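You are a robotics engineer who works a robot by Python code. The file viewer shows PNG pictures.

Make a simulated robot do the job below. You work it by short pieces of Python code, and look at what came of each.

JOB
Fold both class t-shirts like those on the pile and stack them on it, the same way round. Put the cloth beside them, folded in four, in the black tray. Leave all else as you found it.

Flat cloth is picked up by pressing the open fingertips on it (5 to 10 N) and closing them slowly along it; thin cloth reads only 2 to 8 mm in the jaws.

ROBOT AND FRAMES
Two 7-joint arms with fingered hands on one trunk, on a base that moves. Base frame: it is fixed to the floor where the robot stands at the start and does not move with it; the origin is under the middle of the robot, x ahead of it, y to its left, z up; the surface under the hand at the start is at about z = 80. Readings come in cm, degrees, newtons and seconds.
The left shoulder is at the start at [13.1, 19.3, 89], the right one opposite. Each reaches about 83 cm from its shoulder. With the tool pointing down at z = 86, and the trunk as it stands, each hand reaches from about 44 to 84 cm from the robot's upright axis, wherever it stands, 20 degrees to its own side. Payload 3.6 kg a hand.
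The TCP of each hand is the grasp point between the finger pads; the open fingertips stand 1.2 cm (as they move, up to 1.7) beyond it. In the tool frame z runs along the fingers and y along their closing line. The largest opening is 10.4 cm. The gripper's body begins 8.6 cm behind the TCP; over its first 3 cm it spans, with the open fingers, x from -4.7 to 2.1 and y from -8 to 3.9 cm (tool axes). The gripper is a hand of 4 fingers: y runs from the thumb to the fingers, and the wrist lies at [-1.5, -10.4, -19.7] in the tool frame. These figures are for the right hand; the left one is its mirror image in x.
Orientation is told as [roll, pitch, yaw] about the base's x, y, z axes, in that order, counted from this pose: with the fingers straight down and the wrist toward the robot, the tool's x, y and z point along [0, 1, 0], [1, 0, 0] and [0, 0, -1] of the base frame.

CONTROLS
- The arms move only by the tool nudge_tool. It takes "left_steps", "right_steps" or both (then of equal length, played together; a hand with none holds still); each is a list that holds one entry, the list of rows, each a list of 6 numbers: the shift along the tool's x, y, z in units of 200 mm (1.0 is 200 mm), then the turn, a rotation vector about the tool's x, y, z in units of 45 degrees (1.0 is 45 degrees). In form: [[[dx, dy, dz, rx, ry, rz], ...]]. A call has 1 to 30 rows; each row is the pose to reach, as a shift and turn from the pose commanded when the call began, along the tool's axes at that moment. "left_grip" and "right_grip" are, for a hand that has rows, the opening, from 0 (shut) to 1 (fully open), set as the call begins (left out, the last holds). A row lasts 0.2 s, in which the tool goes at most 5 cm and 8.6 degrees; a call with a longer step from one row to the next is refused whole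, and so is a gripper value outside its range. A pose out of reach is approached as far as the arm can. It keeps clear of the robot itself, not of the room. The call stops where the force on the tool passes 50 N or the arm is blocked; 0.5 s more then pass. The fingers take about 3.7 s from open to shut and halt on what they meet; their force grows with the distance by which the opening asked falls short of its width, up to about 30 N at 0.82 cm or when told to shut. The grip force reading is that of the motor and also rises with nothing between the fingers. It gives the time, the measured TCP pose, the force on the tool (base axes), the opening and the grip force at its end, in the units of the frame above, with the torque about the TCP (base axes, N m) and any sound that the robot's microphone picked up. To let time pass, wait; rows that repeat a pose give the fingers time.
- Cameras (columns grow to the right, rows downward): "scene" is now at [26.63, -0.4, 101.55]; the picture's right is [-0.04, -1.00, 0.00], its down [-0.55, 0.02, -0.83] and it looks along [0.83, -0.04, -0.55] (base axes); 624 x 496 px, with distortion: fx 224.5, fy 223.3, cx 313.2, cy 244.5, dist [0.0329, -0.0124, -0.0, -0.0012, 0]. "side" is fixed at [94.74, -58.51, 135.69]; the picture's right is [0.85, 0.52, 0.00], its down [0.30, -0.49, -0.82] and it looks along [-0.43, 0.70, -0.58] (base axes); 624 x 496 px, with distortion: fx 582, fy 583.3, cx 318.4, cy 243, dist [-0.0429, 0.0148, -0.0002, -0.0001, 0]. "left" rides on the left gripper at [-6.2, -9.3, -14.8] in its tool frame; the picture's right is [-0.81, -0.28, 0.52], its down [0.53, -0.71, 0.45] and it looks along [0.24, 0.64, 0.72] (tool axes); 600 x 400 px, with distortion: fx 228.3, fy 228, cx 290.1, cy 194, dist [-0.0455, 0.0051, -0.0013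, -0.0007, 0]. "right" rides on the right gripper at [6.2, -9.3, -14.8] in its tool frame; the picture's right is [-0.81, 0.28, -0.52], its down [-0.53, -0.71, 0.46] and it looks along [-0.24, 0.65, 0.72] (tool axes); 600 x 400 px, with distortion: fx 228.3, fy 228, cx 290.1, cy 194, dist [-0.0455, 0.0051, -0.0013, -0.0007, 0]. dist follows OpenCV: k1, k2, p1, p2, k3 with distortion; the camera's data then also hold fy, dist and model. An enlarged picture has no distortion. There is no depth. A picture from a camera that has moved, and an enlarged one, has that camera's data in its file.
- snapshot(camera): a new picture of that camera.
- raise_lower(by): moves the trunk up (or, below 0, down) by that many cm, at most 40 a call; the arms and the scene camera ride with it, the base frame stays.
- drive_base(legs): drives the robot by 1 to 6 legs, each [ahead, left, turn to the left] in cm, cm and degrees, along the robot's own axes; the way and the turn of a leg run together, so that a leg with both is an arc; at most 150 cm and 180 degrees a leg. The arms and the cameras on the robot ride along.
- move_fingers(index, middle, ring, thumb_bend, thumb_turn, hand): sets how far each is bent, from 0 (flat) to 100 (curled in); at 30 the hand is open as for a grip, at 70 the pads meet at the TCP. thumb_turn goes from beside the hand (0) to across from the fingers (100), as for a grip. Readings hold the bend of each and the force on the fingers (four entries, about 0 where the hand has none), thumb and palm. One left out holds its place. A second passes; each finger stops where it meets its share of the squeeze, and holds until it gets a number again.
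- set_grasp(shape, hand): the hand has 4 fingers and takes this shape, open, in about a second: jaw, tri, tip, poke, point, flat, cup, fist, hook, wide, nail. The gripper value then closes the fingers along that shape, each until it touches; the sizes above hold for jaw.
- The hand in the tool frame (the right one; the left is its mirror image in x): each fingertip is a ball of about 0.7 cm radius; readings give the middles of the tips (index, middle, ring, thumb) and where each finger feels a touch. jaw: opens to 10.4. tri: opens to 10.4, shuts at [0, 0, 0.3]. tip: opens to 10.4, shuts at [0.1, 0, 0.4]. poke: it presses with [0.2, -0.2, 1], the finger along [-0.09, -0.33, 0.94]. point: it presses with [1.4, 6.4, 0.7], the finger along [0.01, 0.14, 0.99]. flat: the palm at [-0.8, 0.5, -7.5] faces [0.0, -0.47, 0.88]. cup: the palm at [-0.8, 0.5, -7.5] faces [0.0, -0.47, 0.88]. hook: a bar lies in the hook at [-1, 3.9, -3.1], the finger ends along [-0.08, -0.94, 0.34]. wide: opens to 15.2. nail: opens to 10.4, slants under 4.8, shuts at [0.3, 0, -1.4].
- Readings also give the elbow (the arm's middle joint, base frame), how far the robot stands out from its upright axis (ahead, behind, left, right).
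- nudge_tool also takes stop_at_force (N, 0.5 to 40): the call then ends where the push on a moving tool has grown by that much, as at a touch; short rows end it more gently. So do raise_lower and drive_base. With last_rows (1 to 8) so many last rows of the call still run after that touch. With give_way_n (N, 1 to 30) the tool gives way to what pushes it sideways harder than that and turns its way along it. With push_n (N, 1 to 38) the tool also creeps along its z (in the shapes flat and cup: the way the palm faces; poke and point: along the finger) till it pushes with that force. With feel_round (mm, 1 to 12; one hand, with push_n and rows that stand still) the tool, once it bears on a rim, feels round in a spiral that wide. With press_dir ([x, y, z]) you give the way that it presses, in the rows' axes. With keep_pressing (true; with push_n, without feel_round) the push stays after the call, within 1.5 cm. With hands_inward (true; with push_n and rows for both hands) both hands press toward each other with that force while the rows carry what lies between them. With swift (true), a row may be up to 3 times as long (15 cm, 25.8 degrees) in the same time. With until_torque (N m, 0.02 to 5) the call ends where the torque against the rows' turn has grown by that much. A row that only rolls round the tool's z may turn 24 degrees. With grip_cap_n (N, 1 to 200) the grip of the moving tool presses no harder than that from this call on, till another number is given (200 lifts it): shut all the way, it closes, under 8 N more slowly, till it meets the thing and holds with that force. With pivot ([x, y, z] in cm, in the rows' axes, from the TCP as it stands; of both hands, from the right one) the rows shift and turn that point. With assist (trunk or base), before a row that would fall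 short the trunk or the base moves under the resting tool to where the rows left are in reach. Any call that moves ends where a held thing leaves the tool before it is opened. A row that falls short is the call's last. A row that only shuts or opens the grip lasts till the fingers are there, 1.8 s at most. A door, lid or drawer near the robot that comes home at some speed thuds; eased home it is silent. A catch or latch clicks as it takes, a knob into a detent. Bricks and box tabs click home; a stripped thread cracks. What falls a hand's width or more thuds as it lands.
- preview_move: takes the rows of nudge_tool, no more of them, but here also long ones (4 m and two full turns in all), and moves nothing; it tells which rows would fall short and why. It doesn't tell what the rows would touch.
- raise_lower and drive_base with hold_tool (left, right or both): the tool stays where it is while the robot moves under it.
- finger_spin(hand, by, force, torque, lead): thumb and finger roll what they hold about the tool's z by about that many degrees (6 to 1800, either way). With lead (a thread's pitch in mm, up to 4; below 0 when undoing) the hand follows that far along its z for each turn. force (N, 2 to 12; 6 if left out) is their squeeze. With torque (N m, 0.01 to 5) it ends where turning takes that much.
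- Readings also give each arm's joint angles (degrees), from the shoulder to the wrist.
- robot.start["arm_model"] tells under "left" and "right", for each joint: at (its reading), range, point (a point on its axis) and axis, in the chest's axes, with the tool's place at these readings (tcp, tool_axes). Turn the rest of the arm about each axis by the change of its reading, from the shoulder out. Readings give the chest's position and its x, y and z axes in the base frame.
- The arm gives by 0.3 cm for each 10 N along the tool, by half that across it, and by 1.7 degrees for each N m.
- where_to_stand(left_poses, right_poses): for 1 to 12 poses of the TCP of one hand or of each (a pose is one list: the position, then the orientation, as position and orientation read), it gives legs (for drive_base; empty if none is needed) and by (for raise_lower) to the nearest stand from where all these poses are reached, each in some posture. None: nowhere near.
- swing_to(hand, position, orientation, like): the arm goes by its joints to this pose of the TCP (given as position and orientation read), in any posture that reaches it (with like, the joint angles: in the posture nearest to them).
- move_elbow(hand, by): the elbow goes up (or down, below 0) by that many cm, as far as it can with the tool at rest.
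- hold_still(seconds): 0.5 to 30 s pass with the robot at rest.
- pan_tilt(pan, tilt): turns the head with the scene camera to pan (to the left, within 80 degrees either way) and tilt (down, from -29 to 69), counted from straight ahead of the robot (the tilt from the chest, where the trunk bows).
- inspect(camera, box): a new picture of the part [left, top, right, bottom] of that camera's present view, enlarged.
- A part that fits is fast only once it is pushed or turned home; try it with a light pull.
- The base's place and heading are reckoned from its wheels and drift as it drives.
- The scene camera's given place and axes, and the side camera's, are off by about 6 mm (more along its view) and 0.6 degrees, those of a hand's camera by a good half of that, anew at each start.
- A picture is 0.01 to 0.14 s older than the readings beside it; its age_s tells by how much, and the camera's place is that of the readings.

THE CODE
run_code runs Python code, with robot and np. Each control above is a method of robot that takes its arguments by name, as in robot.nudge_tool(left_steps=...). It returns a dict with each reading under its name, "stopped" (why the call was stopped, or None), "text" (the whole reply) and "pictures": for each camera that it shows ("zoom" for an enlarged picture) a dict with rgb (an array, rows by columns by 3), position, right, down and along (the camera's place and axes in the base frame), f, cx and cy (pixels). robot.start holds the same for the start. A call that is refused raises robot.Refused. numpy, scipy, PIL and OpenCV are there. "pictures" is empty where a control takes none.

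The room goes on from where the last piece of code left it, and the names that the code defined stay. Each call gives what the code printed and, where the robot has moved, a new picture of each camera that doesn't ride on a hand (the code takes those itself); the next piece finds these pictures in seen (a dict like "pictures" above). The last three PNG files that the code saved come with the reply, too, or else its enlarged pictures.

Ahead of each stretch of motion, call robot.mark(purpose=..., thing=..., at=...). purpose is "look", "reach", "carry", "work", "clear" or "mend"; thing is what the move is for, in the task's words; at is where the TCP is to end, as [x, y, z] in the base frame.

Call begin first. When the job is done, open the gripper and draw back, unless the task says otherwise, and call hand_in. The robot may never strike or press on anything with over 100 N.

Request:
begin()

```text
The code runs in /workdir/runs/start0.
clock: 0.0
left_position: [43.04, 22.41, 100.24]
left_orientation: [-0.1, -0.1, 0.1]
left_ft_force: [0.0, 0.0, 0.0]
left_moment: [0.0, 0.0, 0.0]
left_opening: 10.36
left_grasp_force: 0.0
left_shape: jaw
left_bend: [30.0, 30.0, 30.0, 30.0, 97.0]
left_finger forces: [0.0, 0.0, 0.0, 0.1, 0.1, 0.0]
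left_fingertips: [[-0.6, 5.89, 0.33], [1.07, 5.86, 0.4], [2.76, 6.04, 0.0], [0.01, -5.85, 0.27]]
left_joint angles: [167.0, 58.6, -59.7, 115.8, 100.7, -115.2, 59.2]
left_elbow: [27.7, 44.6, 100.3]
right_position: [50.34, -17.04, 102.3]
right_orientation: [0.0, 0.0, 0.0]
right_ft_force: [0.0, 0.0, 0.0]
right_moment: [0.0, 0.0, 0.0]
right_opening: 10.36
right_grasp_force: 0.0
right_shape: jaw
right_bend: [30.0, 30.0, 30.0, 30.0, 97.0]
right_finger forces: [0.0, 0.1, 0.1, 0.0, 0.1, 0.0]
right_fingertips: [[0.64, 5.83, 0.31], [-1.1, 5.93, 0.35], [-2.91, 5.93, 0.0], [-0.04, -5.89, 0.2]]
right_joint angles: [162.8, 43.1, -60.0, 101.5, -91.1, 115.2, -123.4]
right_elbow: [33.8, -38.7, 102.2]
trunk travel left (down, up): [-12.6, 41.0]
robot x, y, heading: [-0.22, 0.18, -0.1]
stands out: [58.0, 30.0, 52.0, 46.0]
chest position: [11.68, -0.0, 90.35]
chest axes: [[0.723, 0.0, -0.6908], [0.0, 1.0, 0.0], [0.6908, 0.0, 0.723]]
head pan, tilt: [-2.5, 33.5]
at 0 s; pictures: scene, side
```

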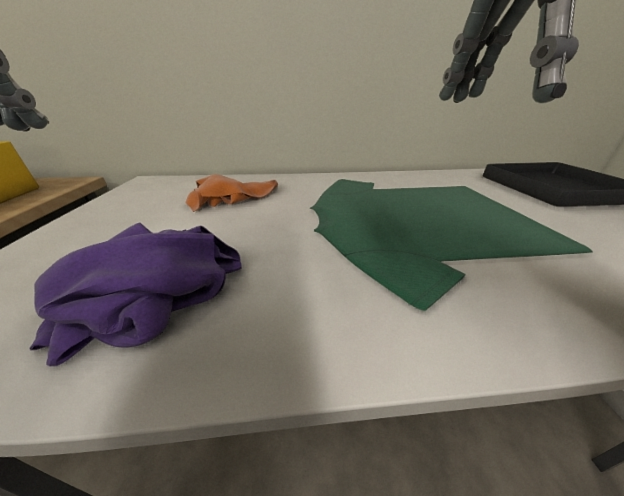

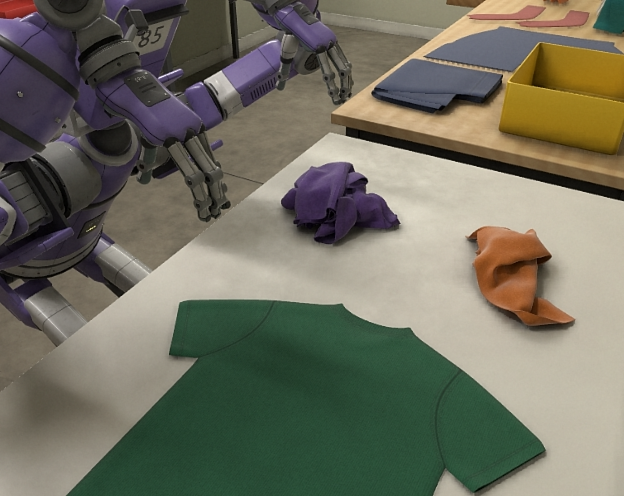

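```python
import numpy as np, cv2, os
from PIL import Image
print(robot.start.keys())
print(robot.start['arm_model'])
def save(p,name,scale=1):
    im=Image.fromarray(p['rgb'] if isinstance(p,dict) else p)
    if scale!=1: im=im.resize((int(im.width*scale),int(im.height*scale)),Image.LANCZOS)
    im.save(name)
L=robot.snapshot(camera='left'); R=robot.snapshot(camera='right')
print(L['pictures'].keys(), {k:v for k,v in L['pictures']['left'].items() if k!='rgb'})
print({k:v for k,v in robot.start['pictures']['scene'].items() if k!='rgb'})
save(L['pictures']['left'],'l.png',1.5); save(R['pictures']['right'],'r.png',1.5)
print(os.getcwd())
```

```text
dict_keys(['stopped', 'text', 'clock', 'left_position', 'left_orientation', 'left_ft_force', 'left_moment', 'left_opening', 'left_grasp_force', 'left_shape', 'left_bend', 'left_finger forces', 'left_fingertips', 'left_joint angles', 'left_elbow', 'right_position', 'right_orientation', 'right_ft_force', 'right_moment', 'right_opening', 'right_grasp_force', 'right_shape', 'right_bend', 'right_finger forces', 'right_fingertips', 'right_joint angles', 'right_elbow', 'trunk travel left (down, up)', 'robot x, y, heading', 'stands out', 'chest position', 'chest axes', 'head pan, tilt', 'pictures', 'arm_model'])
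{'left': {'at': [167.03, 58.64, -59.68, 115.83, 100.7, -115.17, 59.18], 'range': [[-66.0, 170.0], [-23.0, 147.0], [-147.0, 147.0], [2.0, 144.0], [-164.0, 164.0], [-115.0, 115.0], [-172.0, 172.0]], 'point': [[2.0, 12.46, 0.0], [2.0, 19.26, 0.0], [3.09, 27.25, 4.75], [4.69, 44.59, 18.25], [1.41, 39.11, 25.5], [-5.34, 23.91, 35.83], [0.08, 23.91, 34.95]], 'axis': [[0.0, -1.0, 0.0], [-0.9745, 0.0, 0.2245], [-0.1168, -0.854, -0.5071], [0.938, -0.2627, 0.2263], [0.3448, 0.7763, -0.5277], [-0.1377, -0.5142, -0.8465], [-0.987, -0.0003, 0.1607]], 'slides': [False, False, False, False, False, False, False], 'tcp': [15.84, 22.41, 28.81], 'tool_axes': [[-0.0007, 1.0, -0.0021], [0.7224, 0.0019, 0.6915], [0.6915, -0.0011, -0.7224]]}, 'right': {'at': [162.78, 43.07, -59.97, 101.48, -91.06, 115.17, -123.42], 'range': [[-66.0, 170.0], [-23.0, 147.0], [-147.0, 147.0], [2.0, 144.0], [-164.0, 164.0], [-115.0, 115.0], [-172.0, 172.0]], 'point': [[2.0, -12.46, 0.0], [2.0, -19.26, 0.0], [4.02, -25.65, 6.53], [7.86, -38.73, 23.85], [5.17, -33.35, 31.41], [-1.48, -18.55, 42.38], [3.95, -18.54, 41.49]], 'axis': [[0.0, -1.0, 0.0], [0.9552, 0.0, -0.2961], [0.2163, -0.683, 0.6977], [-0.9282, -0.3655, -0.0701], [-0.3399, 0.7557, 0.5598], [-0.1345, 0.5501, -0.8242], [0.987, 0.0002, -0.1609]], 'slides': [False, False, False, False, False, False, False], 'tcp': [19.7, -17.04, 35.35], 'tool_axes': [[-0.0004, 1.0, -0.0009], [0.7225, 0.0009, 0.6914], [0.6914, -0.0004, -0.7225]]}}
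dict_keys(['left']) {'position': array([ 33.71,  16.22, 115.04]), 'right': array([-0.274 , -0.8112, -0.5166]), 'down': array([-0.7136,  0.5316, -0.4563]), 'along': array([ 0.6448,  0.2436, -0.7245]), 'f': 228.3, 'cx': 290.1, 'cy': 194.0, 'fy': 228.0, 'dist': array([-0.0455,  0.0051, -0.0013, -0.0007,  0.    ]), 'model': 'radial', 'age_s': 0.025}
{'position': array([ 26.63,  -0.4 , 101.55]), 'right': array([-0.043 , -0.9991,  0.    ]), 'down': array([-0.5516,  0.0238, -0.8338]), 'along': array([ 0.833 , -0.0359, -0.5521]), 'f': 224.5, 'cx': 313.2, 'cy': 244.5, 'fy': 223.3, 'dist': array([ 0.0329, -0.0124, -0.    , -0.0012,  0.    ]), 'model': 'radial', 'age_s': 0.055}
/workdir/runs/start0
at 0 s; pictures: l.png, r.png
```

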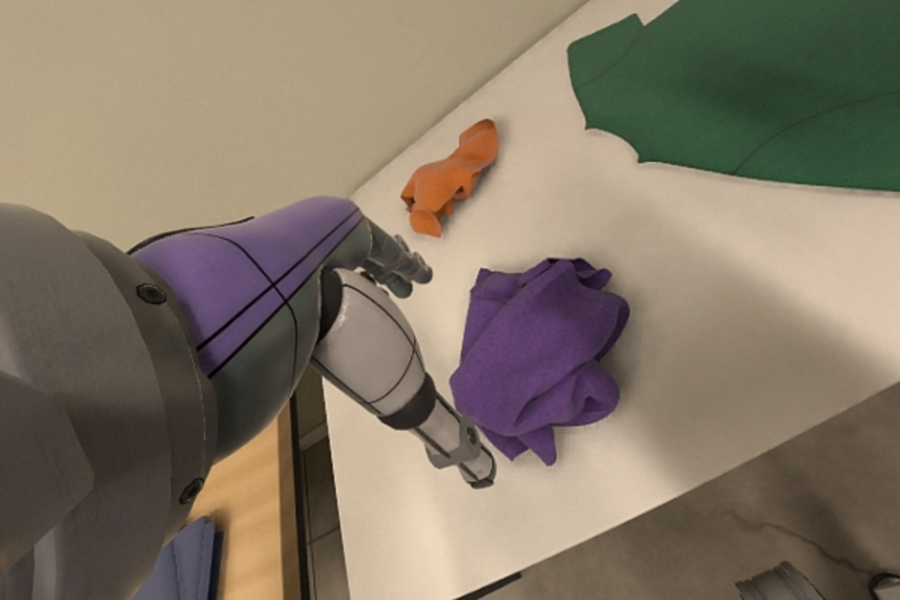

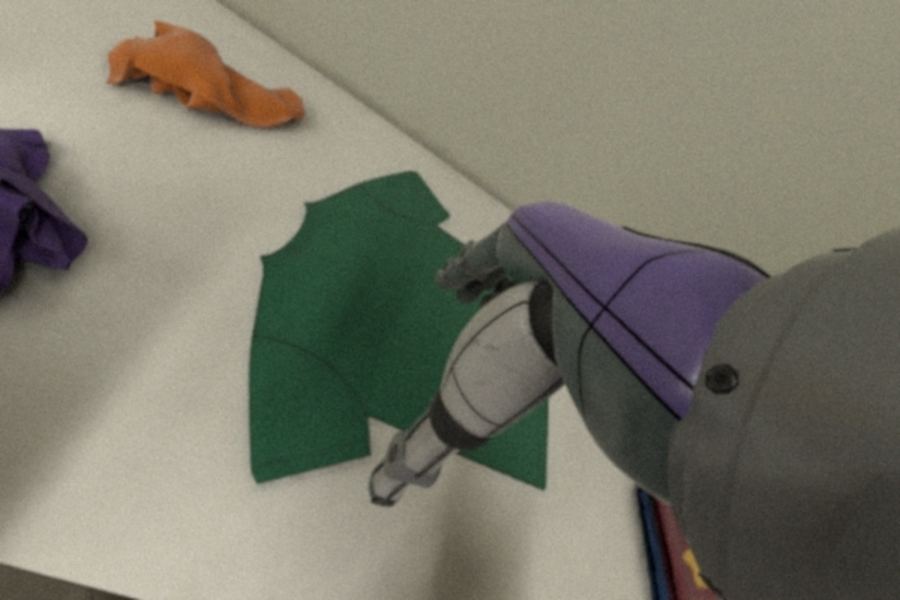

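```python
robot.mark(purpose='look',thing='the pile',at=[50.3,-17,102.3])
r=robot.pan_tilt(pan=-45,tilt=30)
print(r['text'])
```

```text
clock: 1.5
left_position: [43.04, 22.41, 100.24]
left_orientation: [-0.1, -0.1, 0.1]
left_ft_force: [-0.2, -0.1, 0.1]
left_moment: [0.01, -0.02, 0.01]
left_opening: 10.36
left_grasp_force: 0.1
left_shape: jaw
left_bend: [30.0, 30.0, 30.0, 30.0, 97.0]
left_finger forces: [0.0, 0.0, 0.0, 0.0, 0.0, 0.0]
left_fingertips: [[-0.6, 5.89, 0.33], [1.07, 5.86, 0.4], [2.76, 6.04, 0.0], [0.01, -5.85, 0.27]]
left_joint angles: [167.0, 58.6, -59.7, 115.8, 100.7, -115.2, 59.2]
left_elbow: [27.7, 44.6, 100.3]
right_position: [50.34, -17.04, 102.3]
right_orientation: [0.0, 0.0, 0.1]
right_ft_force: [0.0, 0.1, 0.0]
right_moment: [-0.02, 0.01, -0.01]
right_opening: 10.36
right_grasp_force: 0.1
right_shape: jaw
right_bend: [30.0, 30.0, 30.0, 30.0, 97.0]
right_finger forces: [0.1, 0.1, 0.1, 0.0, 0.0, 0.0]
right_fingertips: [[0.64, 5.83, 0.31], [-1.1, 5.93, 0.35], [-2.91, 5.93, 0.0], [-0.04, -5.89, 0.2]]
right_joint angles: [162.8, 43.1, -60.0, 101.5, -91.1, 115.2, -123.4]
right_elbow: [33.8, -38.7, 102.2]
trunk travel left (down, up): [-12.6, 41.0]
robot x, y, heading: [-0.22, 0.18, -0.1]
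stands out: [58.0, 30.0, 52.0, 46.0]
chest position: [11.68, -0.0, 90.35]
chest axes: [[0.723, 0.0, -0.6908], [0.0, 1.0, 0.0], [0.6908, 0.0, 0.723]]
head pan, tilt: [-45.0, 30.0]
at 1 s; pictures: scene, side
```

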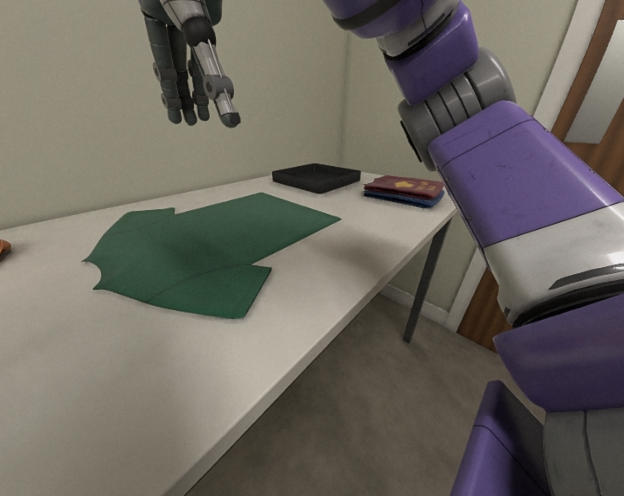

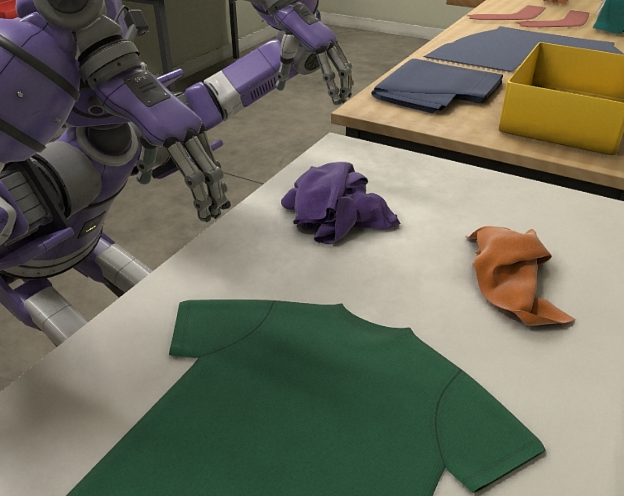

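```python
S1=dict(seen)
z=robot.inspect(camera='scene',box=[350,155,460,235]); 
print({k:(v if k!='rgb' else v.shape) for k,v in z['pictures']['zoom'].items()})
zp=z['pictures']['zoom']; save(zp,'a.png')
z=robot.inspect(camera='side',box=[265,140,415,260]); save(z['pictures']['zoom'],'b.png')
z=robot.inspect(camera='side',box=[445,210,595,340]); save(z['pictures']['zoom'],'c.png')
```

```text
{'position': array([ 24.02,  -6.75, 102.13]), 'right': array([-0.7073, -0.7069,  0.    ]), 'down': array([-0.3533,  0.3535, -0.8661]), 'along': array([ 0.6123, -0.6126, -0.4998]), 'f': 1287.9, 'cx': -210.4, 'cy': 532.0, 'age_s': 0.045, 'rgb': (497, 624, 3)}
at 1 s; pictures: a.png, b.png, c.png
```

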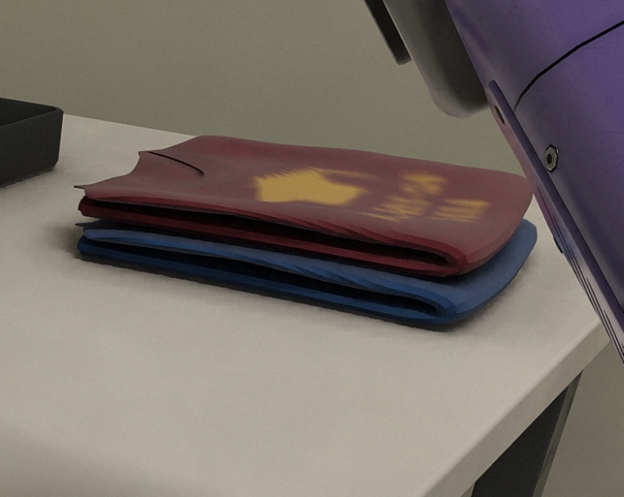

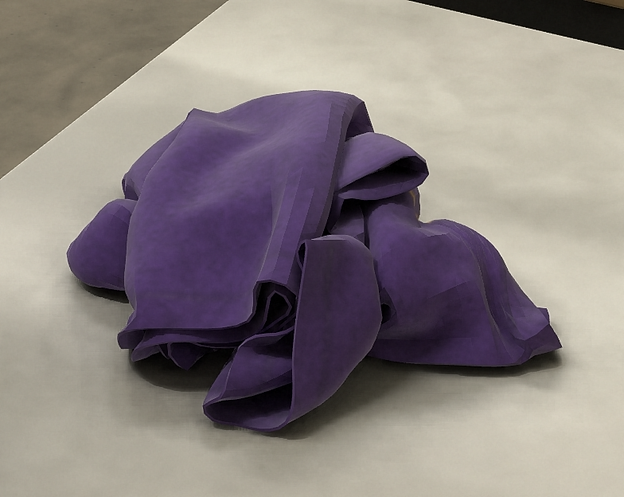

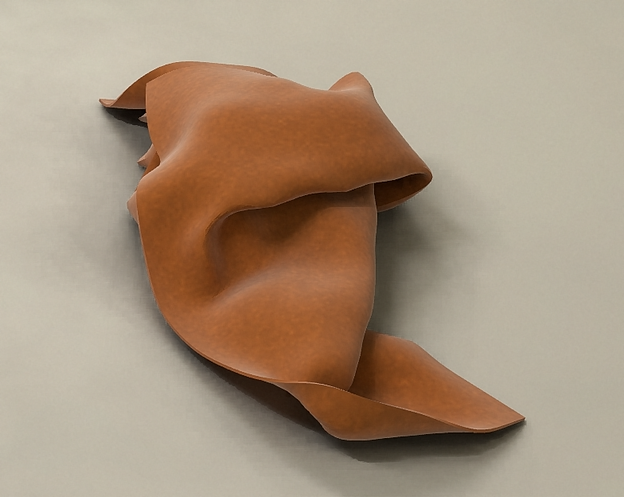

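```python
def proj(p,P):
    P=np.asarray(P,float); d=P-p['position']
    x=d@p['right']; y=d@p['down']; z=d@p['along']
    zz=np.where(z>1e-3,z,np.nan)
    x=x/zz; y=y/zz
    if 'dist' in p and p['dist'] is not None:
        k1,k2,p1,p2,k3=p['dist']; r2=x*x+y*y
        bad=r2>4.0
        rad=1+k1*r2+k2*r2*r2+k3*r2**3
        x,y=x*rad+2*p1*x*y+p2*(r2+2*x*x), y*rad+p1*(r2+2*y*y)+2*p2*x*y
        x=np.where(bad,np.nan,x)
    return np.stack([p['f']*x+p['cx'],p.get('fy',p['f'])*y+p['cy']],-1)
def ray(p,u,v):
    if 'dist' in p and p['dist'] is not None:
        K=np.array([[p['f'],0,p['cx']],[0,p.get('fy',p['f']),p['cy']],[0,0,1]])
        x,y=cv2.undistortPointsIter(np.array([[[u,v]]],float),K,np.array(p['dist'],float),None,None,(cv2.TERM_CRITERIA_COUNT,50,0))[0,0]
    else: x=(u-p['cx'])/p['f']; y=(v-p['cy'])/p.get('fy',p['f'])
    d=x*p['right']+y*p['down']+p['along']
    return p['position'],d/np.linalg.norm(d)
def onz(p,u,v,z=80):
    o,d=ray(p,u,v); return o+d*(z-o[2])/d[2]
def tri(*obs):
    A=np.zeros((3,3));b=np.zeros(3);rs=[]
    for p,u,v in obs:
        o,d=ray(p,u,v); M=np.eye(3)-np.outer(d,d); A+=M;b+=M@o;rs.append((o,M))
    X=np.linalg.solve(A,b)
    return X.round(2),[round(float(np.linalg.norm(M@(X-o))),2) for o,M in rs]
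def top(p,xr=(30,110),yr=(-110,50),z=80,s=6,name=None,grid=10,pts=None):
    # picture: up = +x, left = +y
    H=int((xr[1]-xr[0])*s);W=int((yr[1]-yr[0])*s)
    X,Y=np.meshgrid(xr[1]-(np.arange(H)+.5)/s,yr[1]-(np.arange(W)+.5)/s,indexing='ij')
    uv=np.nan_to_num(proj(p,np.stack([X,Y,np.full_like(X,z)],-1)),nan=-100).astype(np.float32)
    im=cv2.remap(p['rgb'],uv[...,0],uv[...,1],cv2.INTER_CUBIC).copy()
    if grid:
        ov=im.copy()
        for x in range(int(np.ceil(xr[0]/grid))*grid,int(xr[1])+1,grid):
            r=int((xr[1]-x)*s); cv2.line(ov,(0,r),(W,r),(0,255,255),1)
        for y in range(int(np.ceil(yr[0]/grid))*grid,int(yr[1])+1,grid):
            c=int((yr[1]-y)*s); cv2.line(ov,(c,0),(c,H),(0,255,255),1)
        im=cv2.addWeighted(ov,.35,im,.65,0)
        for x in range(int(np.ceil(xr[0]/grid))*grid,int(xr[1])+1,grid):
            cv2.putText(im,str(x),(2,int((xr[1]-x)*s)-2),0,.4,(255,255,0),1)
        for y in range(int(np.ceil(yr[0]/grid))*grid,int(yr[1])+1,grid):
            cv2.putText(im,str(y),(int((yr[1]-y)*s)+2,12),0,.4,(255,255,0),1)
    if pts is not None:
        for q in pts: cv2.circle(im,(int((yr[1]-q[1])*s),int((xr[1]-q[0])*s)),3,(255,0,0),-1)
    if name: Image.fromarray(im).save(name)
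    return im
S0=robot.start['pictures']
top(S0['scene'],name='a.png',xr=(25,115),yr=(-120,60));top(S1['scene'],name='b.png',xr=(25,115),yr=(-120,60));top(S0['side'],name='c.png',xr=(25,115),yr=(-120,60))
print(tri((S0['scene'],423,310),(S0['side'],180,301)))
print(tri((S0['scene'],465,275),(S0['side'],169,354)))
print(tri((S0['scene'],314,231),(S0['side'],342,304)))
print(tri((S0['scene'],310,208),(S0['side'],410,328)))
print(tri((S0['scene'],340,179),(S0['side'],545,448)))
```

```text
(array([ 44.03, -14.29,  80.23]), [0.13, 0.13])
(array([ 50.01, -22.99,  80.2 ]), [0.08, 0.08])
(array([64.1 , -2.18, 79.84]), [0.01, 0.01])
(array([74.65, -1.73, 79.93]), [0.0, 0.0])
(array([ 95.63, -11.69,  80.05]), [0.0, 0.0])
at 1 s; pictures: a.png, b.png, c.png
```

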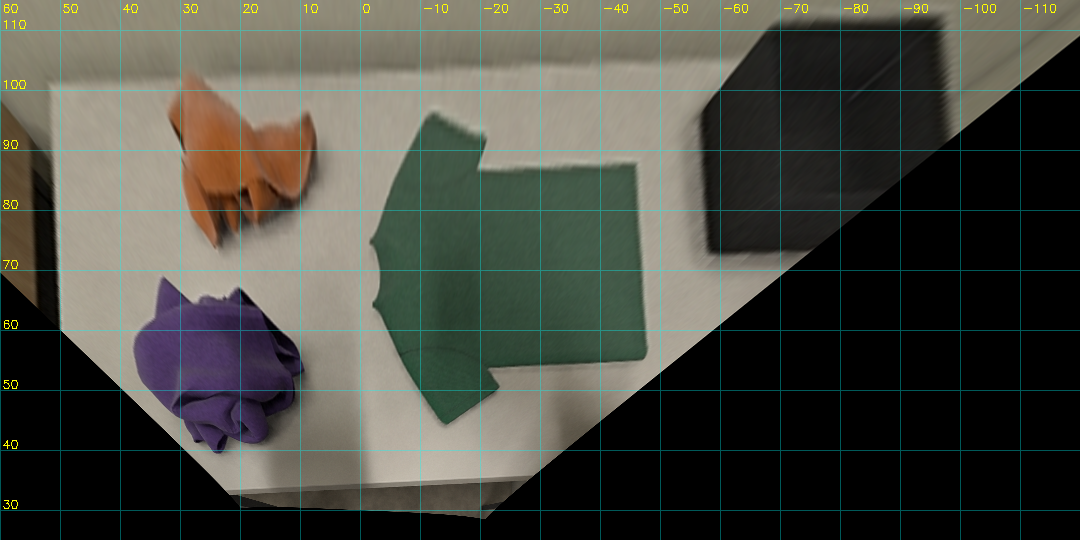

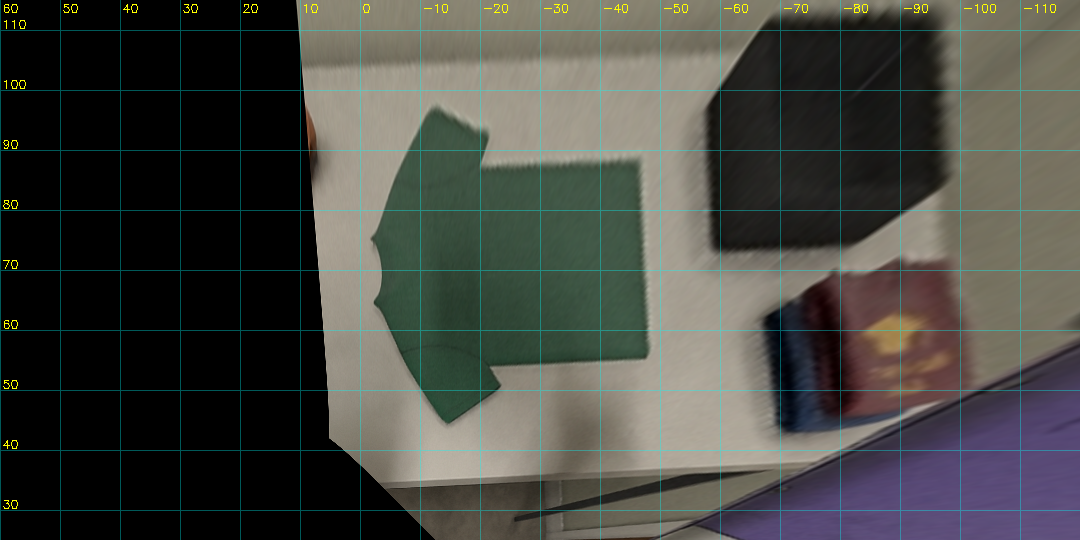

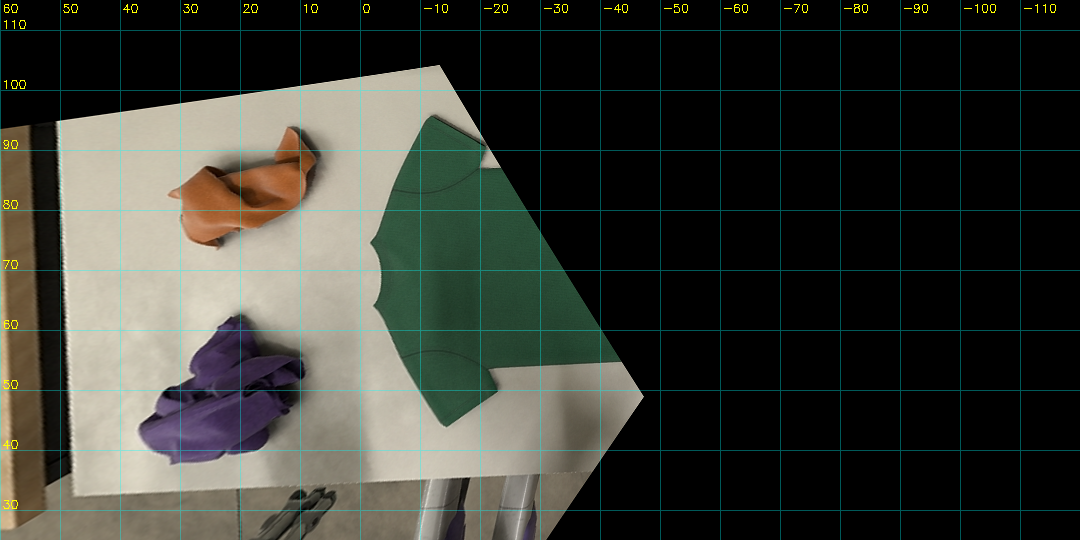

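```python
from scipy.spatial.transform import Rotation as Ro, Slerp
from scipy.optimize import least_squares
R0=np.array([[0,1,0],[1,0,0],[0,0,-1.]]).T
def ori2R(o): return Ro.from_euler('xyz',o,degrees=True).as_matrix()@R0
def R2ori(R): return Ro.from_matrix(R@R0.T).as_euler('xyz',degrees=True)
AM=robot.start['arm_model']
def fk(h,q,st):
    m=AM[h]; Rr=np.eye(3); t=np.zeros(3); pts=[]
    for i in range(7):
        a=np.array(m['axis'][i]);a=a/np.linalg.norm(a); p=np.array(m['point'][i])
        pts.append(Rr@p+t)
        Ri=Ro.from_rotvec(a*np.radians(q[i]-m['at'][i])).as_matrix()
        t=Rr@(p-Ri@p)+t; Rr=Rr@Ri
    C=np.array(st['chest axes']).T; c=np.array(st['chest position'])
    return C@(Rr@np.array(m['tcp'])+t)+c, C@Rr@np.array(m['tool_axes']).T, [C@p+c for p in pts]
st=r
for h in ('left','right'):
    p,Rm,pts=fk(h,st[h+'_joint angles'],st); print(p.round(1),R2ori(Rm).round(1),np.round(pts,1).tolist())
for x in (46,60,80,86,90,94):
  for yaw in (0,):
    try: print(x,robot.where_to_stand(left_poses=[[x,15,81,0,0,yaw]],right_poses=[[x-5,-18,81,0,0,yaw]])['text'])
    except Exception as e: print(x,e)
z=robot.inspect(camera='side',box=[0,0,312,400]); save(z['pictures']['zoom'],'a.png',1.5)
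z=robot.inspect(camera='left',box=[400,250,600,400]); save(z['pictures']['zoom'],'b.png')
```

```text
[ 43.   22.4 100.2] [-0.   0.   0.1] [[13.1, 12.5, 89.0], [13.1, 19.3, 89.0], [17.2, 27.2, 91.7], [27.7, 44.6, 100.3], [30.3, 39.1, 107.8], [32.6, 23.9, 119.9], [35.9, 23.9, 115.6]]
[ 50.3 -17.1 102.3] [-0.1 -0.1 -0. ] [[13.1, -12.5, 89.0], [13.1, -19.3, 89.0], [19.1, -25.7, 92.3], [33.8, -38.7, 102.2], [37.1, -33.4, 109.5], [39.9, -18.6, 122.0], [43.2, -18.6, 117.6]]
46 legs: []
by: -10.0
60 legs: []
by: 0.0
80 legs: [[15.0, 0.0, 0.0]]
by: 0.0
86 legs: [[15.0, 0.0, 0.0]]
by: 0.0
90 legs: [[22.5, 0.0, 0.0]]
by: 10.0
94 legs: [[30.0, 0.0, 0.0]]
by: 20.0
at 1 s; pictures: scene, side, a.png, b.png
```

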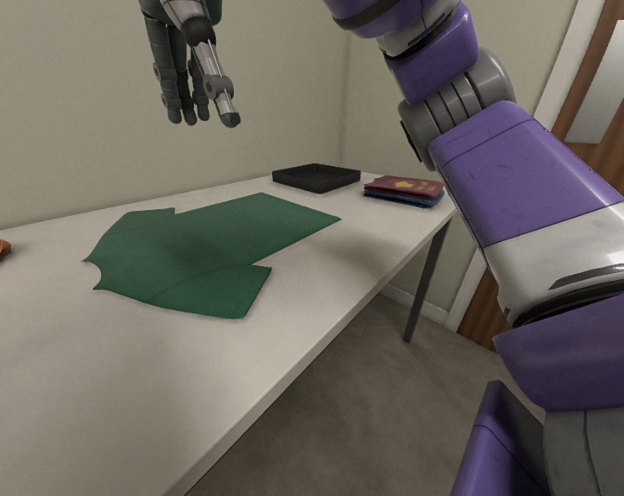

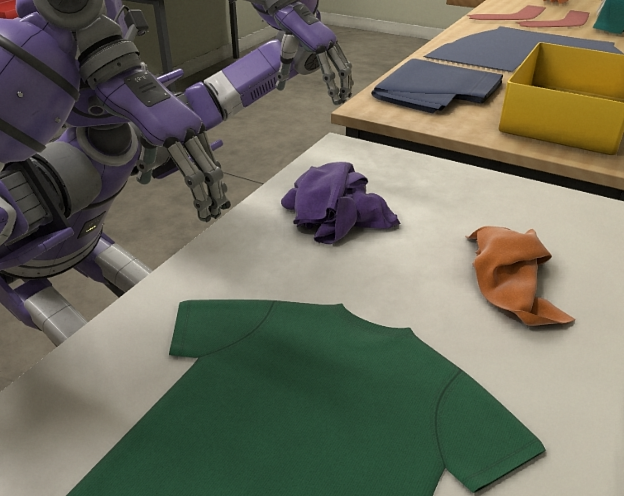

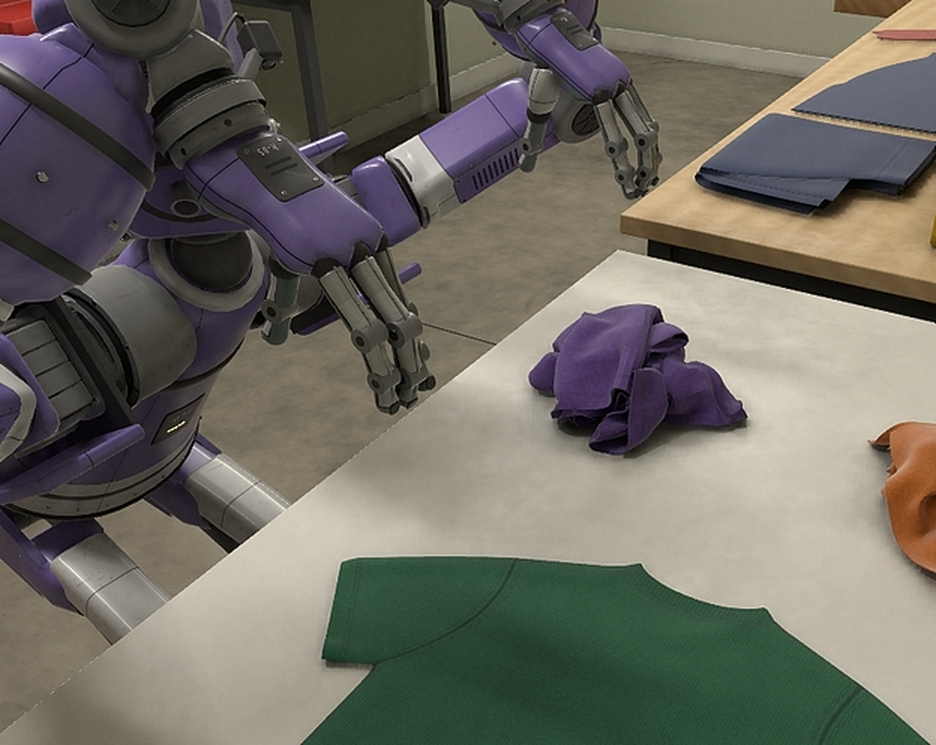

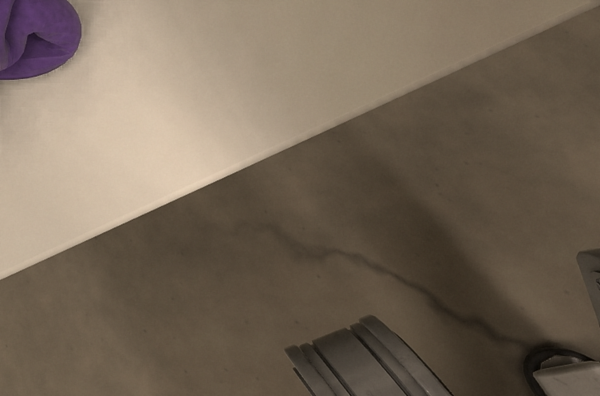

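```python
def ony(p,u,v,y=0):
    o,d=ray(p,u,v); return (o+d*(y-o[1])/d[1]).round(1)
sd=S0['side']
for nm,(u,v) in dict(label=(92,229),chestfront=(133,175),chest2=(118,205),belly=(100,245)).items(): print(nm,ony(sd,u,v,0),ony(sd,u,v,5))
for nm,(u,v,y) in dict(thighR0=(35,300,-9),thighR1=(68,330,-9),thighL0=(105,262,9),thighL1=(135,283,9)).items(): print(nm,ony(sd,u,v,y))
sc=S1['scene']
print('wall',onz(sc,385,295,0).round(0),onz(sc,452,330,0).round(0),'leg',onz(sc,408,342,0).round(0))
print('leg S0',onz(S0['scene'],600,470,0).round(0),onz(S0['scene'],90,495,0).round(0))
for nm,(u,v,z_) in dict(bl=(78,255,80),nl=(450,328,80),nr=(537,250,80.5),tcl=(75,187,84),tcl2=(137,152,84),tcr=(203,136,84),tnl=(465,255,84),tnr=(530,180,84)).items(): print(nm,onz(zp,u,v,z_).round(1))
z=robot.inspect(camera='scene',box=[262,140,372,215]); zt=z['pictures']['zoom']; save(zt,'a.png',1.5)
top(zp,xr=(35,75),yr=(-100,-60),z=84,s=15,name='b.png',grid=5)
```

```text
label [ 5.3  0.  71.1] [-2.4  5.  65.5]
chestfront [21.2  0.  87.8] [14.9  5.  83.7]
chest2 [15.3  0.  79.9] [ 8.5  5.  75.1]
belly [ 6.5  0.  67.6] [-1.   5.  61.8]
thighR0 [-9.  -9.  52.5]
thighR1 [ 0.5 -9.  48.2]
thighL0 [-6.8  9.  52.2]
thighL1 [ 2.7  9.  49.9]
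wall [  69. -118.    0.] [  30. -119.    0.] leg [ 43. -95.   0.]
leg S0 [ 43. -95.  -0.] [45. 66.  0.]
bl [ 61.4 -66.5  80. ]
nl [ 42.7 -69.7  80. ]
nr [ 43.5 -83.5  80.5]
tcl [ 61.3 -65.2  84. ]
tcl2 [ 63.  -74.1  84. ]
tcr [ 62.4 -80.4  84. ]
tnl [ 42.4 -68.   84. ]
tnr [ 44.8 -83.6  84. ]
at 1 s; pictures: a.png, b.png
```

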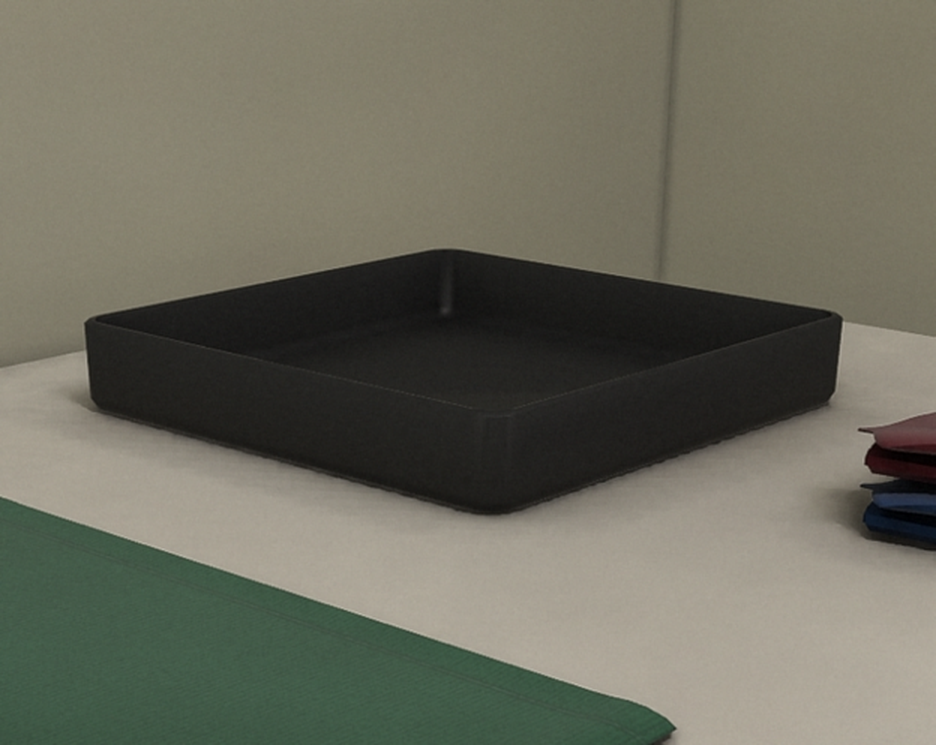

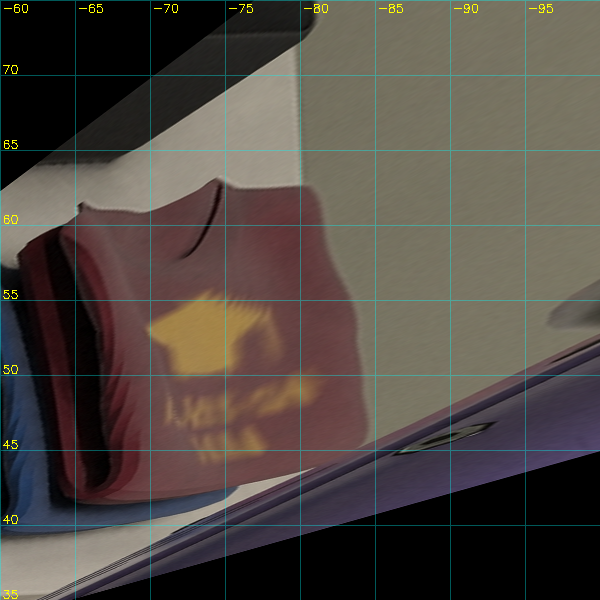

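```python
def _rot(a,t):
    K=np.array([[0,-a[2],a[1]],[a[2],0,-a[0]],[-a[1],a[0],0]]); return np.eye(3)+np.sin(t)*K+(1-np.cos(t))*K@K
_AX={h:np.array(AM[h]['axis'])/np.linalg.norm(AM[h]['axis'],axis=1)[:,None] for h in AM}
def fkJ(h,q,C,c):
    m=AM[h]; Rr=C.copy(); t=c.copy(); P=[];A=[]
    for i in range(7):
        a=_AX[h][i]; p=np.array(m['point'][i]); P.append(Rr@p+t);A.append(Rr@a)
        Ri=_rot(a,np.radians(q[i]-m['at'][i])); t=Rr@(p-Ri@p)+t; Rr=Rr@Ri
    x=Rr@np.array(m['tcp'])+t; P=np.array(P);A=np.array(A)
    return x,Rr@np.array(m['tool_axes']).T,P,np.vstack([np.cross(A,x-P).T,A.T*20])
def ik(h,pos,R,st,q0=None,it=80):
    C=np.array(st['chest axes']).T; c=np.array(st['chest position'],float)
    q=np.array(st[h+'_joint angles'] if q0 is None else q0,float); lo,hi=np.array(AM[h]['range']).T
    for k in range(it):
        x,Rm,P,J=fkJ(h,q,C,c); e=np.r_[pos-x,20*Ro.from_matrix(R@Rm.T).as_rotvec()]
        if np.linalg.norm(e)<.05: break
        e=e*min(1,6/np.linalg.norm(e)); w=np.ones(7)
        for _ in range(3):
            Jw=J*w; dq=np.degrees(Jw.T@np.linalg.solve(Jw@Jw.T+.5*np.eye(6),e))
            b=((q+dq>hi)&(q>=hi-.01))|((q+dq<lo)&(q<=lo+.01))
            if not b.any(): break
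            w[b]=0
        q=np.clip(q+dq,lo,hi)
    x,Rm,P,J=fkJ(h,q,C,c); e=np.r_[pos-x,20*Ro.from_matrix(R@Rm.T).as_rotvec()]
    return q,np.linalg.norm(e),P
def fake(dz,pitch,cx):
    s=dict(st); a=np.radians(pitch); s['chest position']=[cx,0,90.35+dz]; s['chest axes']=[[np.cos(a),0,-np.sin(a)],[0,1,0],[np.sin(a),0,np.cos(a)]]; return s
for nm,s in (('now',st),('up10',fake(10,35,9)),('up20',fake(20,25,6))):
  print(nm)
  for yaw in (30,0,-45,-90,-120):
    row=''
    for x in range(34,88,4):
        q,e,P=ik('left',np.array([x,15,81.]),ori2R([0,0,yaw]),s)
        row+=f'{x}:{P[3][2]:.0f} ' if e<.3 else f'{x}:-- '
    print(yaw,row)
```

```text
now
30 34:-- 38:-- 42:99 46:97 50:96 54:95 58:95 62:95 66:94 70:94 74:94 78:94 82:-- 86:-- 
0 34:-- 38:-- 42:-- 46:94 50:93 54:93 58:93 62:93 66:92 70:93 74:93 78:93 82:94 86:-- 
-45 34:-- 38:-- 42:91 46:91 50:90 54:90 58:90 62:90 66:90 70:91 74:91 78:94 82:-- 86:-- 
-90 34:90 38:90 42:89 46:89 50:89 54:89 58:89 62:90 66:91 70:94 74:-- 78:-- 82:-- 86:-- 
-120 34:89 38:88 42:88 46:88 50:88 54:89 58:90 62:91 66:95 70:-- 74:-- 78:-- 82:-- 86:-- 
up10
30 34:-- 38:-- 42:-- 46:102 50:101 54:101 58:101 62:101 66:100 70:100 74:100 78:100 82:-- 86:-- 
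0 34:-- 38:-- 42:-- 46:100 50:99 54:99 58:99 62:99 66:99 70:99 74:99 78:99 82:-- 86:-- 
-45 34:-- 38:-- 42:99 46:98 50:98 54:98 58:98 62:97 66:97 70:97 74:98 78:-- 82:-- 86:-- 
-90 34:99 38:98 42:97 46:97 50:97 54:96 58:96 62:97 66:97 70:-- 74:-- 78:-- 82:-- 86:-- 
-120 34:97 38:97 42:96 46:96 50:96 54:96 58:97 62:98 66:-- 70:-- 74:-- 78:-- 82:-- 86:-- 
up20
30 34:-- 38:-- 42:107 46:107 50:107 54:107 58:107 62:107 66:106 70:106 74:105 78:-- 82:-- 86:-- 
0 34:-- 38:-- 42:106 46:106 50:106 54:106 58:106 62:106 66:106 70:105 74:105 78:105 82:-- 86:-- 
-45 34:-- 38:107 42:106 46:106 50:106 54:106 58:105 62:105 66:105 70:104 74:-- 78:-- 82:-- 86:-- 
-90 34:107 38:106 42:106 46:105 50:105 54:104 58:104 62:104 66:-- 70:-- 74:-- 78:-- 82:-- 86:-- 
-120 34:106 38:106 42:105 46:105 50:104 54:104 58:104 62:-- 66:-- 70:-- 74:-- 78:-- 82:-- 86:--
at 1 s; pictures: none, as the robot has not moved
```

```python
def brief(r):
    keys=['clock','stopped','robot x, y, heading','chest position']
    print({k:r[k] for k in keys if k in r})
    for h in ('left','right'):
        print(h,'pos',r[h+'_position'],'ori',r[h+'_orientation'],'F',r[h+'_ft_force'],'open',r[h+'_opening'],'gf',r[h+'_grasp_force'],'ff',r[h+'_finger forces'],'elb',r[h+'_elbow'])
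robot.mark(purpose='reach',thing='green t-shirt',at=[42,-7,112])
r=robot.raise_lower(by=12); brief(r); print(r['chest axes'],r['head pan, tilt'])
r=robot.drive_base(legs=[[2,-30,0]]); brief(r); st=r
print(r['stands out'])
```

```text
{'clock': 3.5, 'stopped': None, 'robot x, y, heading': [-0.22, 0.18, -0.1], 'chest position': [8.09, 0.0, 103.14]}
left pos [43.08, 22.39, 112.13] ori [-0.1, 0.0, 0.1] F [0.1, 0.1, -0.1] open 10.36 gf 0.0 ff [0.0, 0.0, 0.0, 0.1, 0.0, 0.0] elb [26.5, 43.8, 111.7]
right pos [50.37, -17.05, 114.22] ori [0.0, 0.2, 0.0] F [-0.1, 0.1, 0.1] open 10.36 gf 0.0 ff [0.0, 0.0, 0.0, 0.0, 0.0, 0.0] elb [32.4, -37.5, 113.4]
[[0.7994, 0.0, -0.6008], [0.0, 1.0, 0.0], [0.6008, 0.0, 0.7994]] [-45.0, 30.0]
{'clock': 7.0, 'stopped': None, 'robot x, y, heading': [1.84, -29.35, 0.1], 'chest position': [9.92, -29.39, 103.14]}
left pos [44.78, -6.85, 112.24] ori [-0.1, -0.1, 0.4] F [0.1, 0.0, -0.2] open 10.36 gf 0.0 ff [0.0, 0.0, 0.0, 0.1, 0.1, 0.0] elb [28.1, 14.5, 111.8]
right pos [52.26, -46.25, 114.28] ori [0.0, 0.1, 0.3] F [0.0, 0.0, -0.1] open 10.36 gf 0.2 ff [0.0, 0.1, 0.0, 0.0, 0.1, 0.1] elb [34.4, -66.7, 113.5]
[58.0, 29.0, 51.0, 45.0]
at 7 s; pictures: scene, side
```

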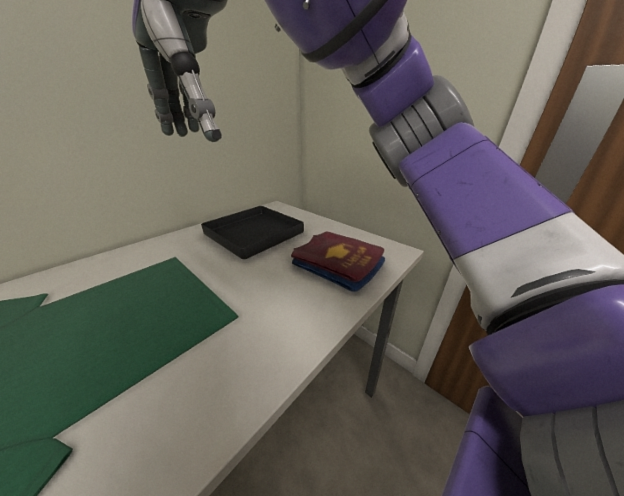

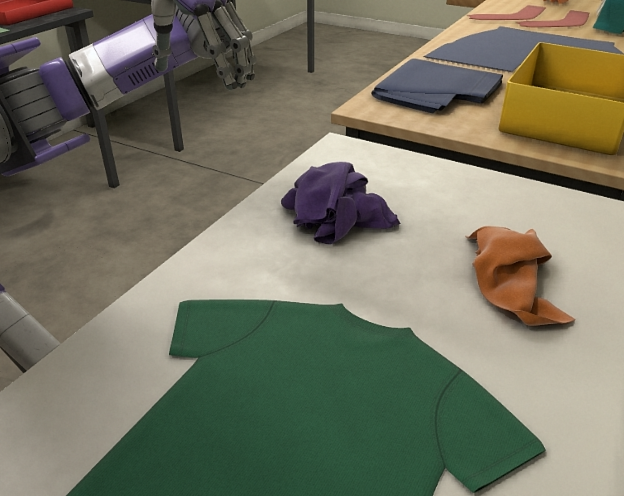

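```python
S2=dict(seen)
zp2=robot.inspect(camera='scene',box=[283,215,393,300])['pictures']['zoom']; save(zp2,'a.png',1.6)
top(zp2,xr=(35,75),yr=(-100,-60),z=84,s=18,name='b.png',grid=5)
top(S2['scene'],xr=(30,110),yr=(-110,0),z=80,s=8,name='c.png')
```

```text
at 7 s; pictures: a.png, b.png, c.png
```

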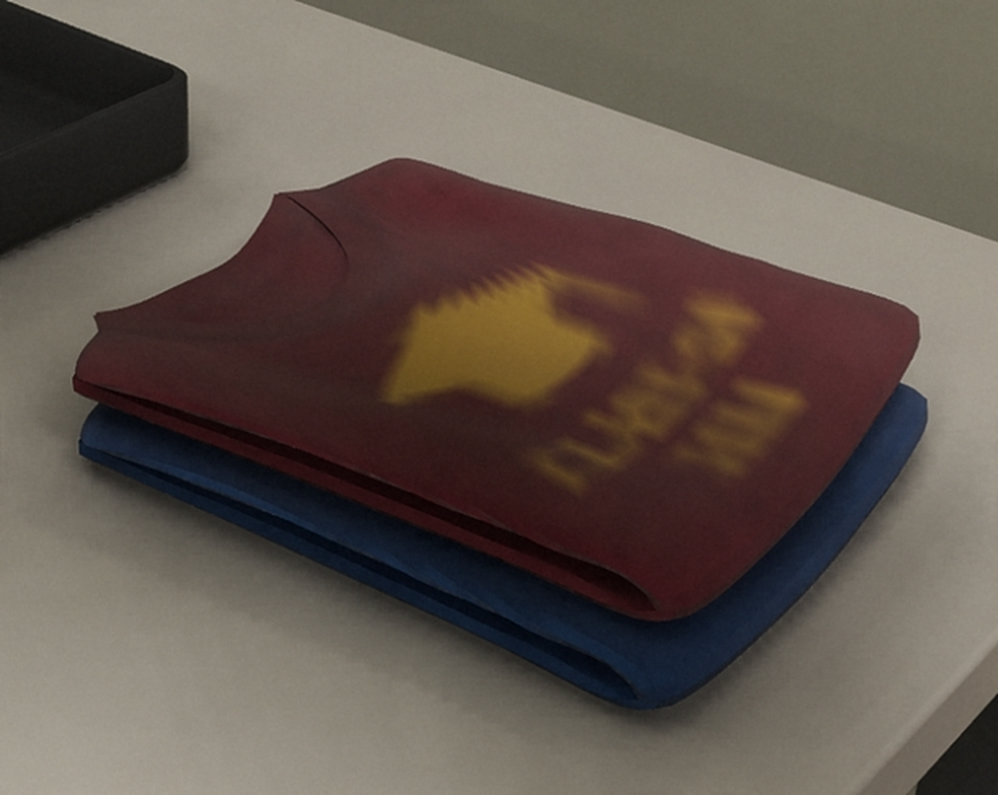

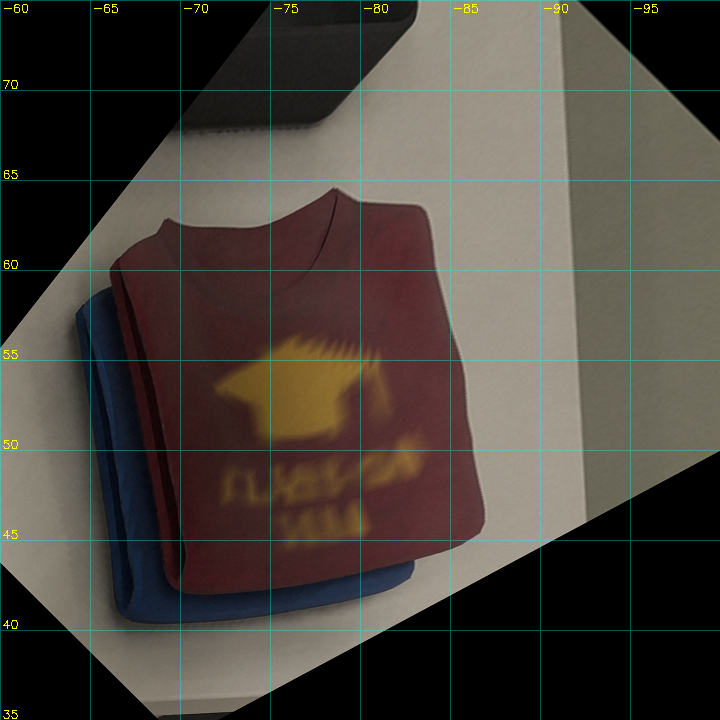

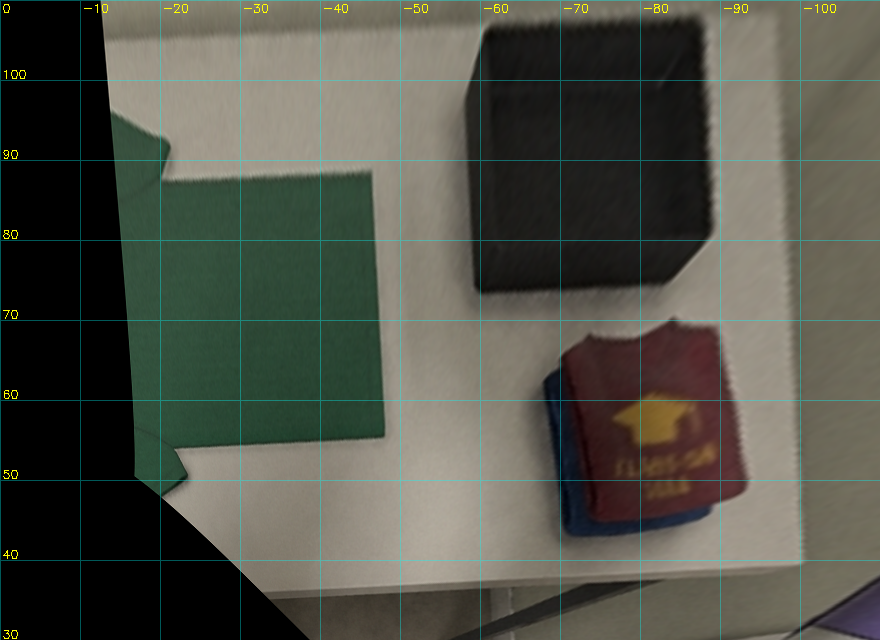

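```python
print(tri((zp,75,187),(zp2,95/1.6,316/1.6)),tri((zp,137,152),(zp2,274/1.6,195/1.6)),tri((zp,203,136),(zp2,400/1.6,158/1.6)))
robot.mark(purpose='look',thing='green t-shirt',at=[44.8,-6.9,112.2])
r=robot.pan_tilt(pan=3,tilt=40); st=r
def snap(c): return robot.snapshot(camera=c)['pictures'][c]
def zoom(c,box): return robot.inspect(camera=c,box=[int(b) for b in box])['pictures']['zoom']
sc=snap('scene'); lc=snap('left'); rc=snap('right')
for p,n in ((sc,'a.png'),(lc,'b.png'),(rc,'c.png')): top(p,xr=(38,102),yr=(-55,5),z=80.2,s=12,name=n,grid=5)
```

```text
(array([ 64.97, -71.01,  82.23]), [0.03, 0.03]) (array([ 66.99, -80.94,  82.16]), [0.01, 0.01]) (array([ 64.92, -85.24,  82.81]), [0.02, 0.02])
at 9 s; pictures: scene, side, a.png, b.png, c.png
```

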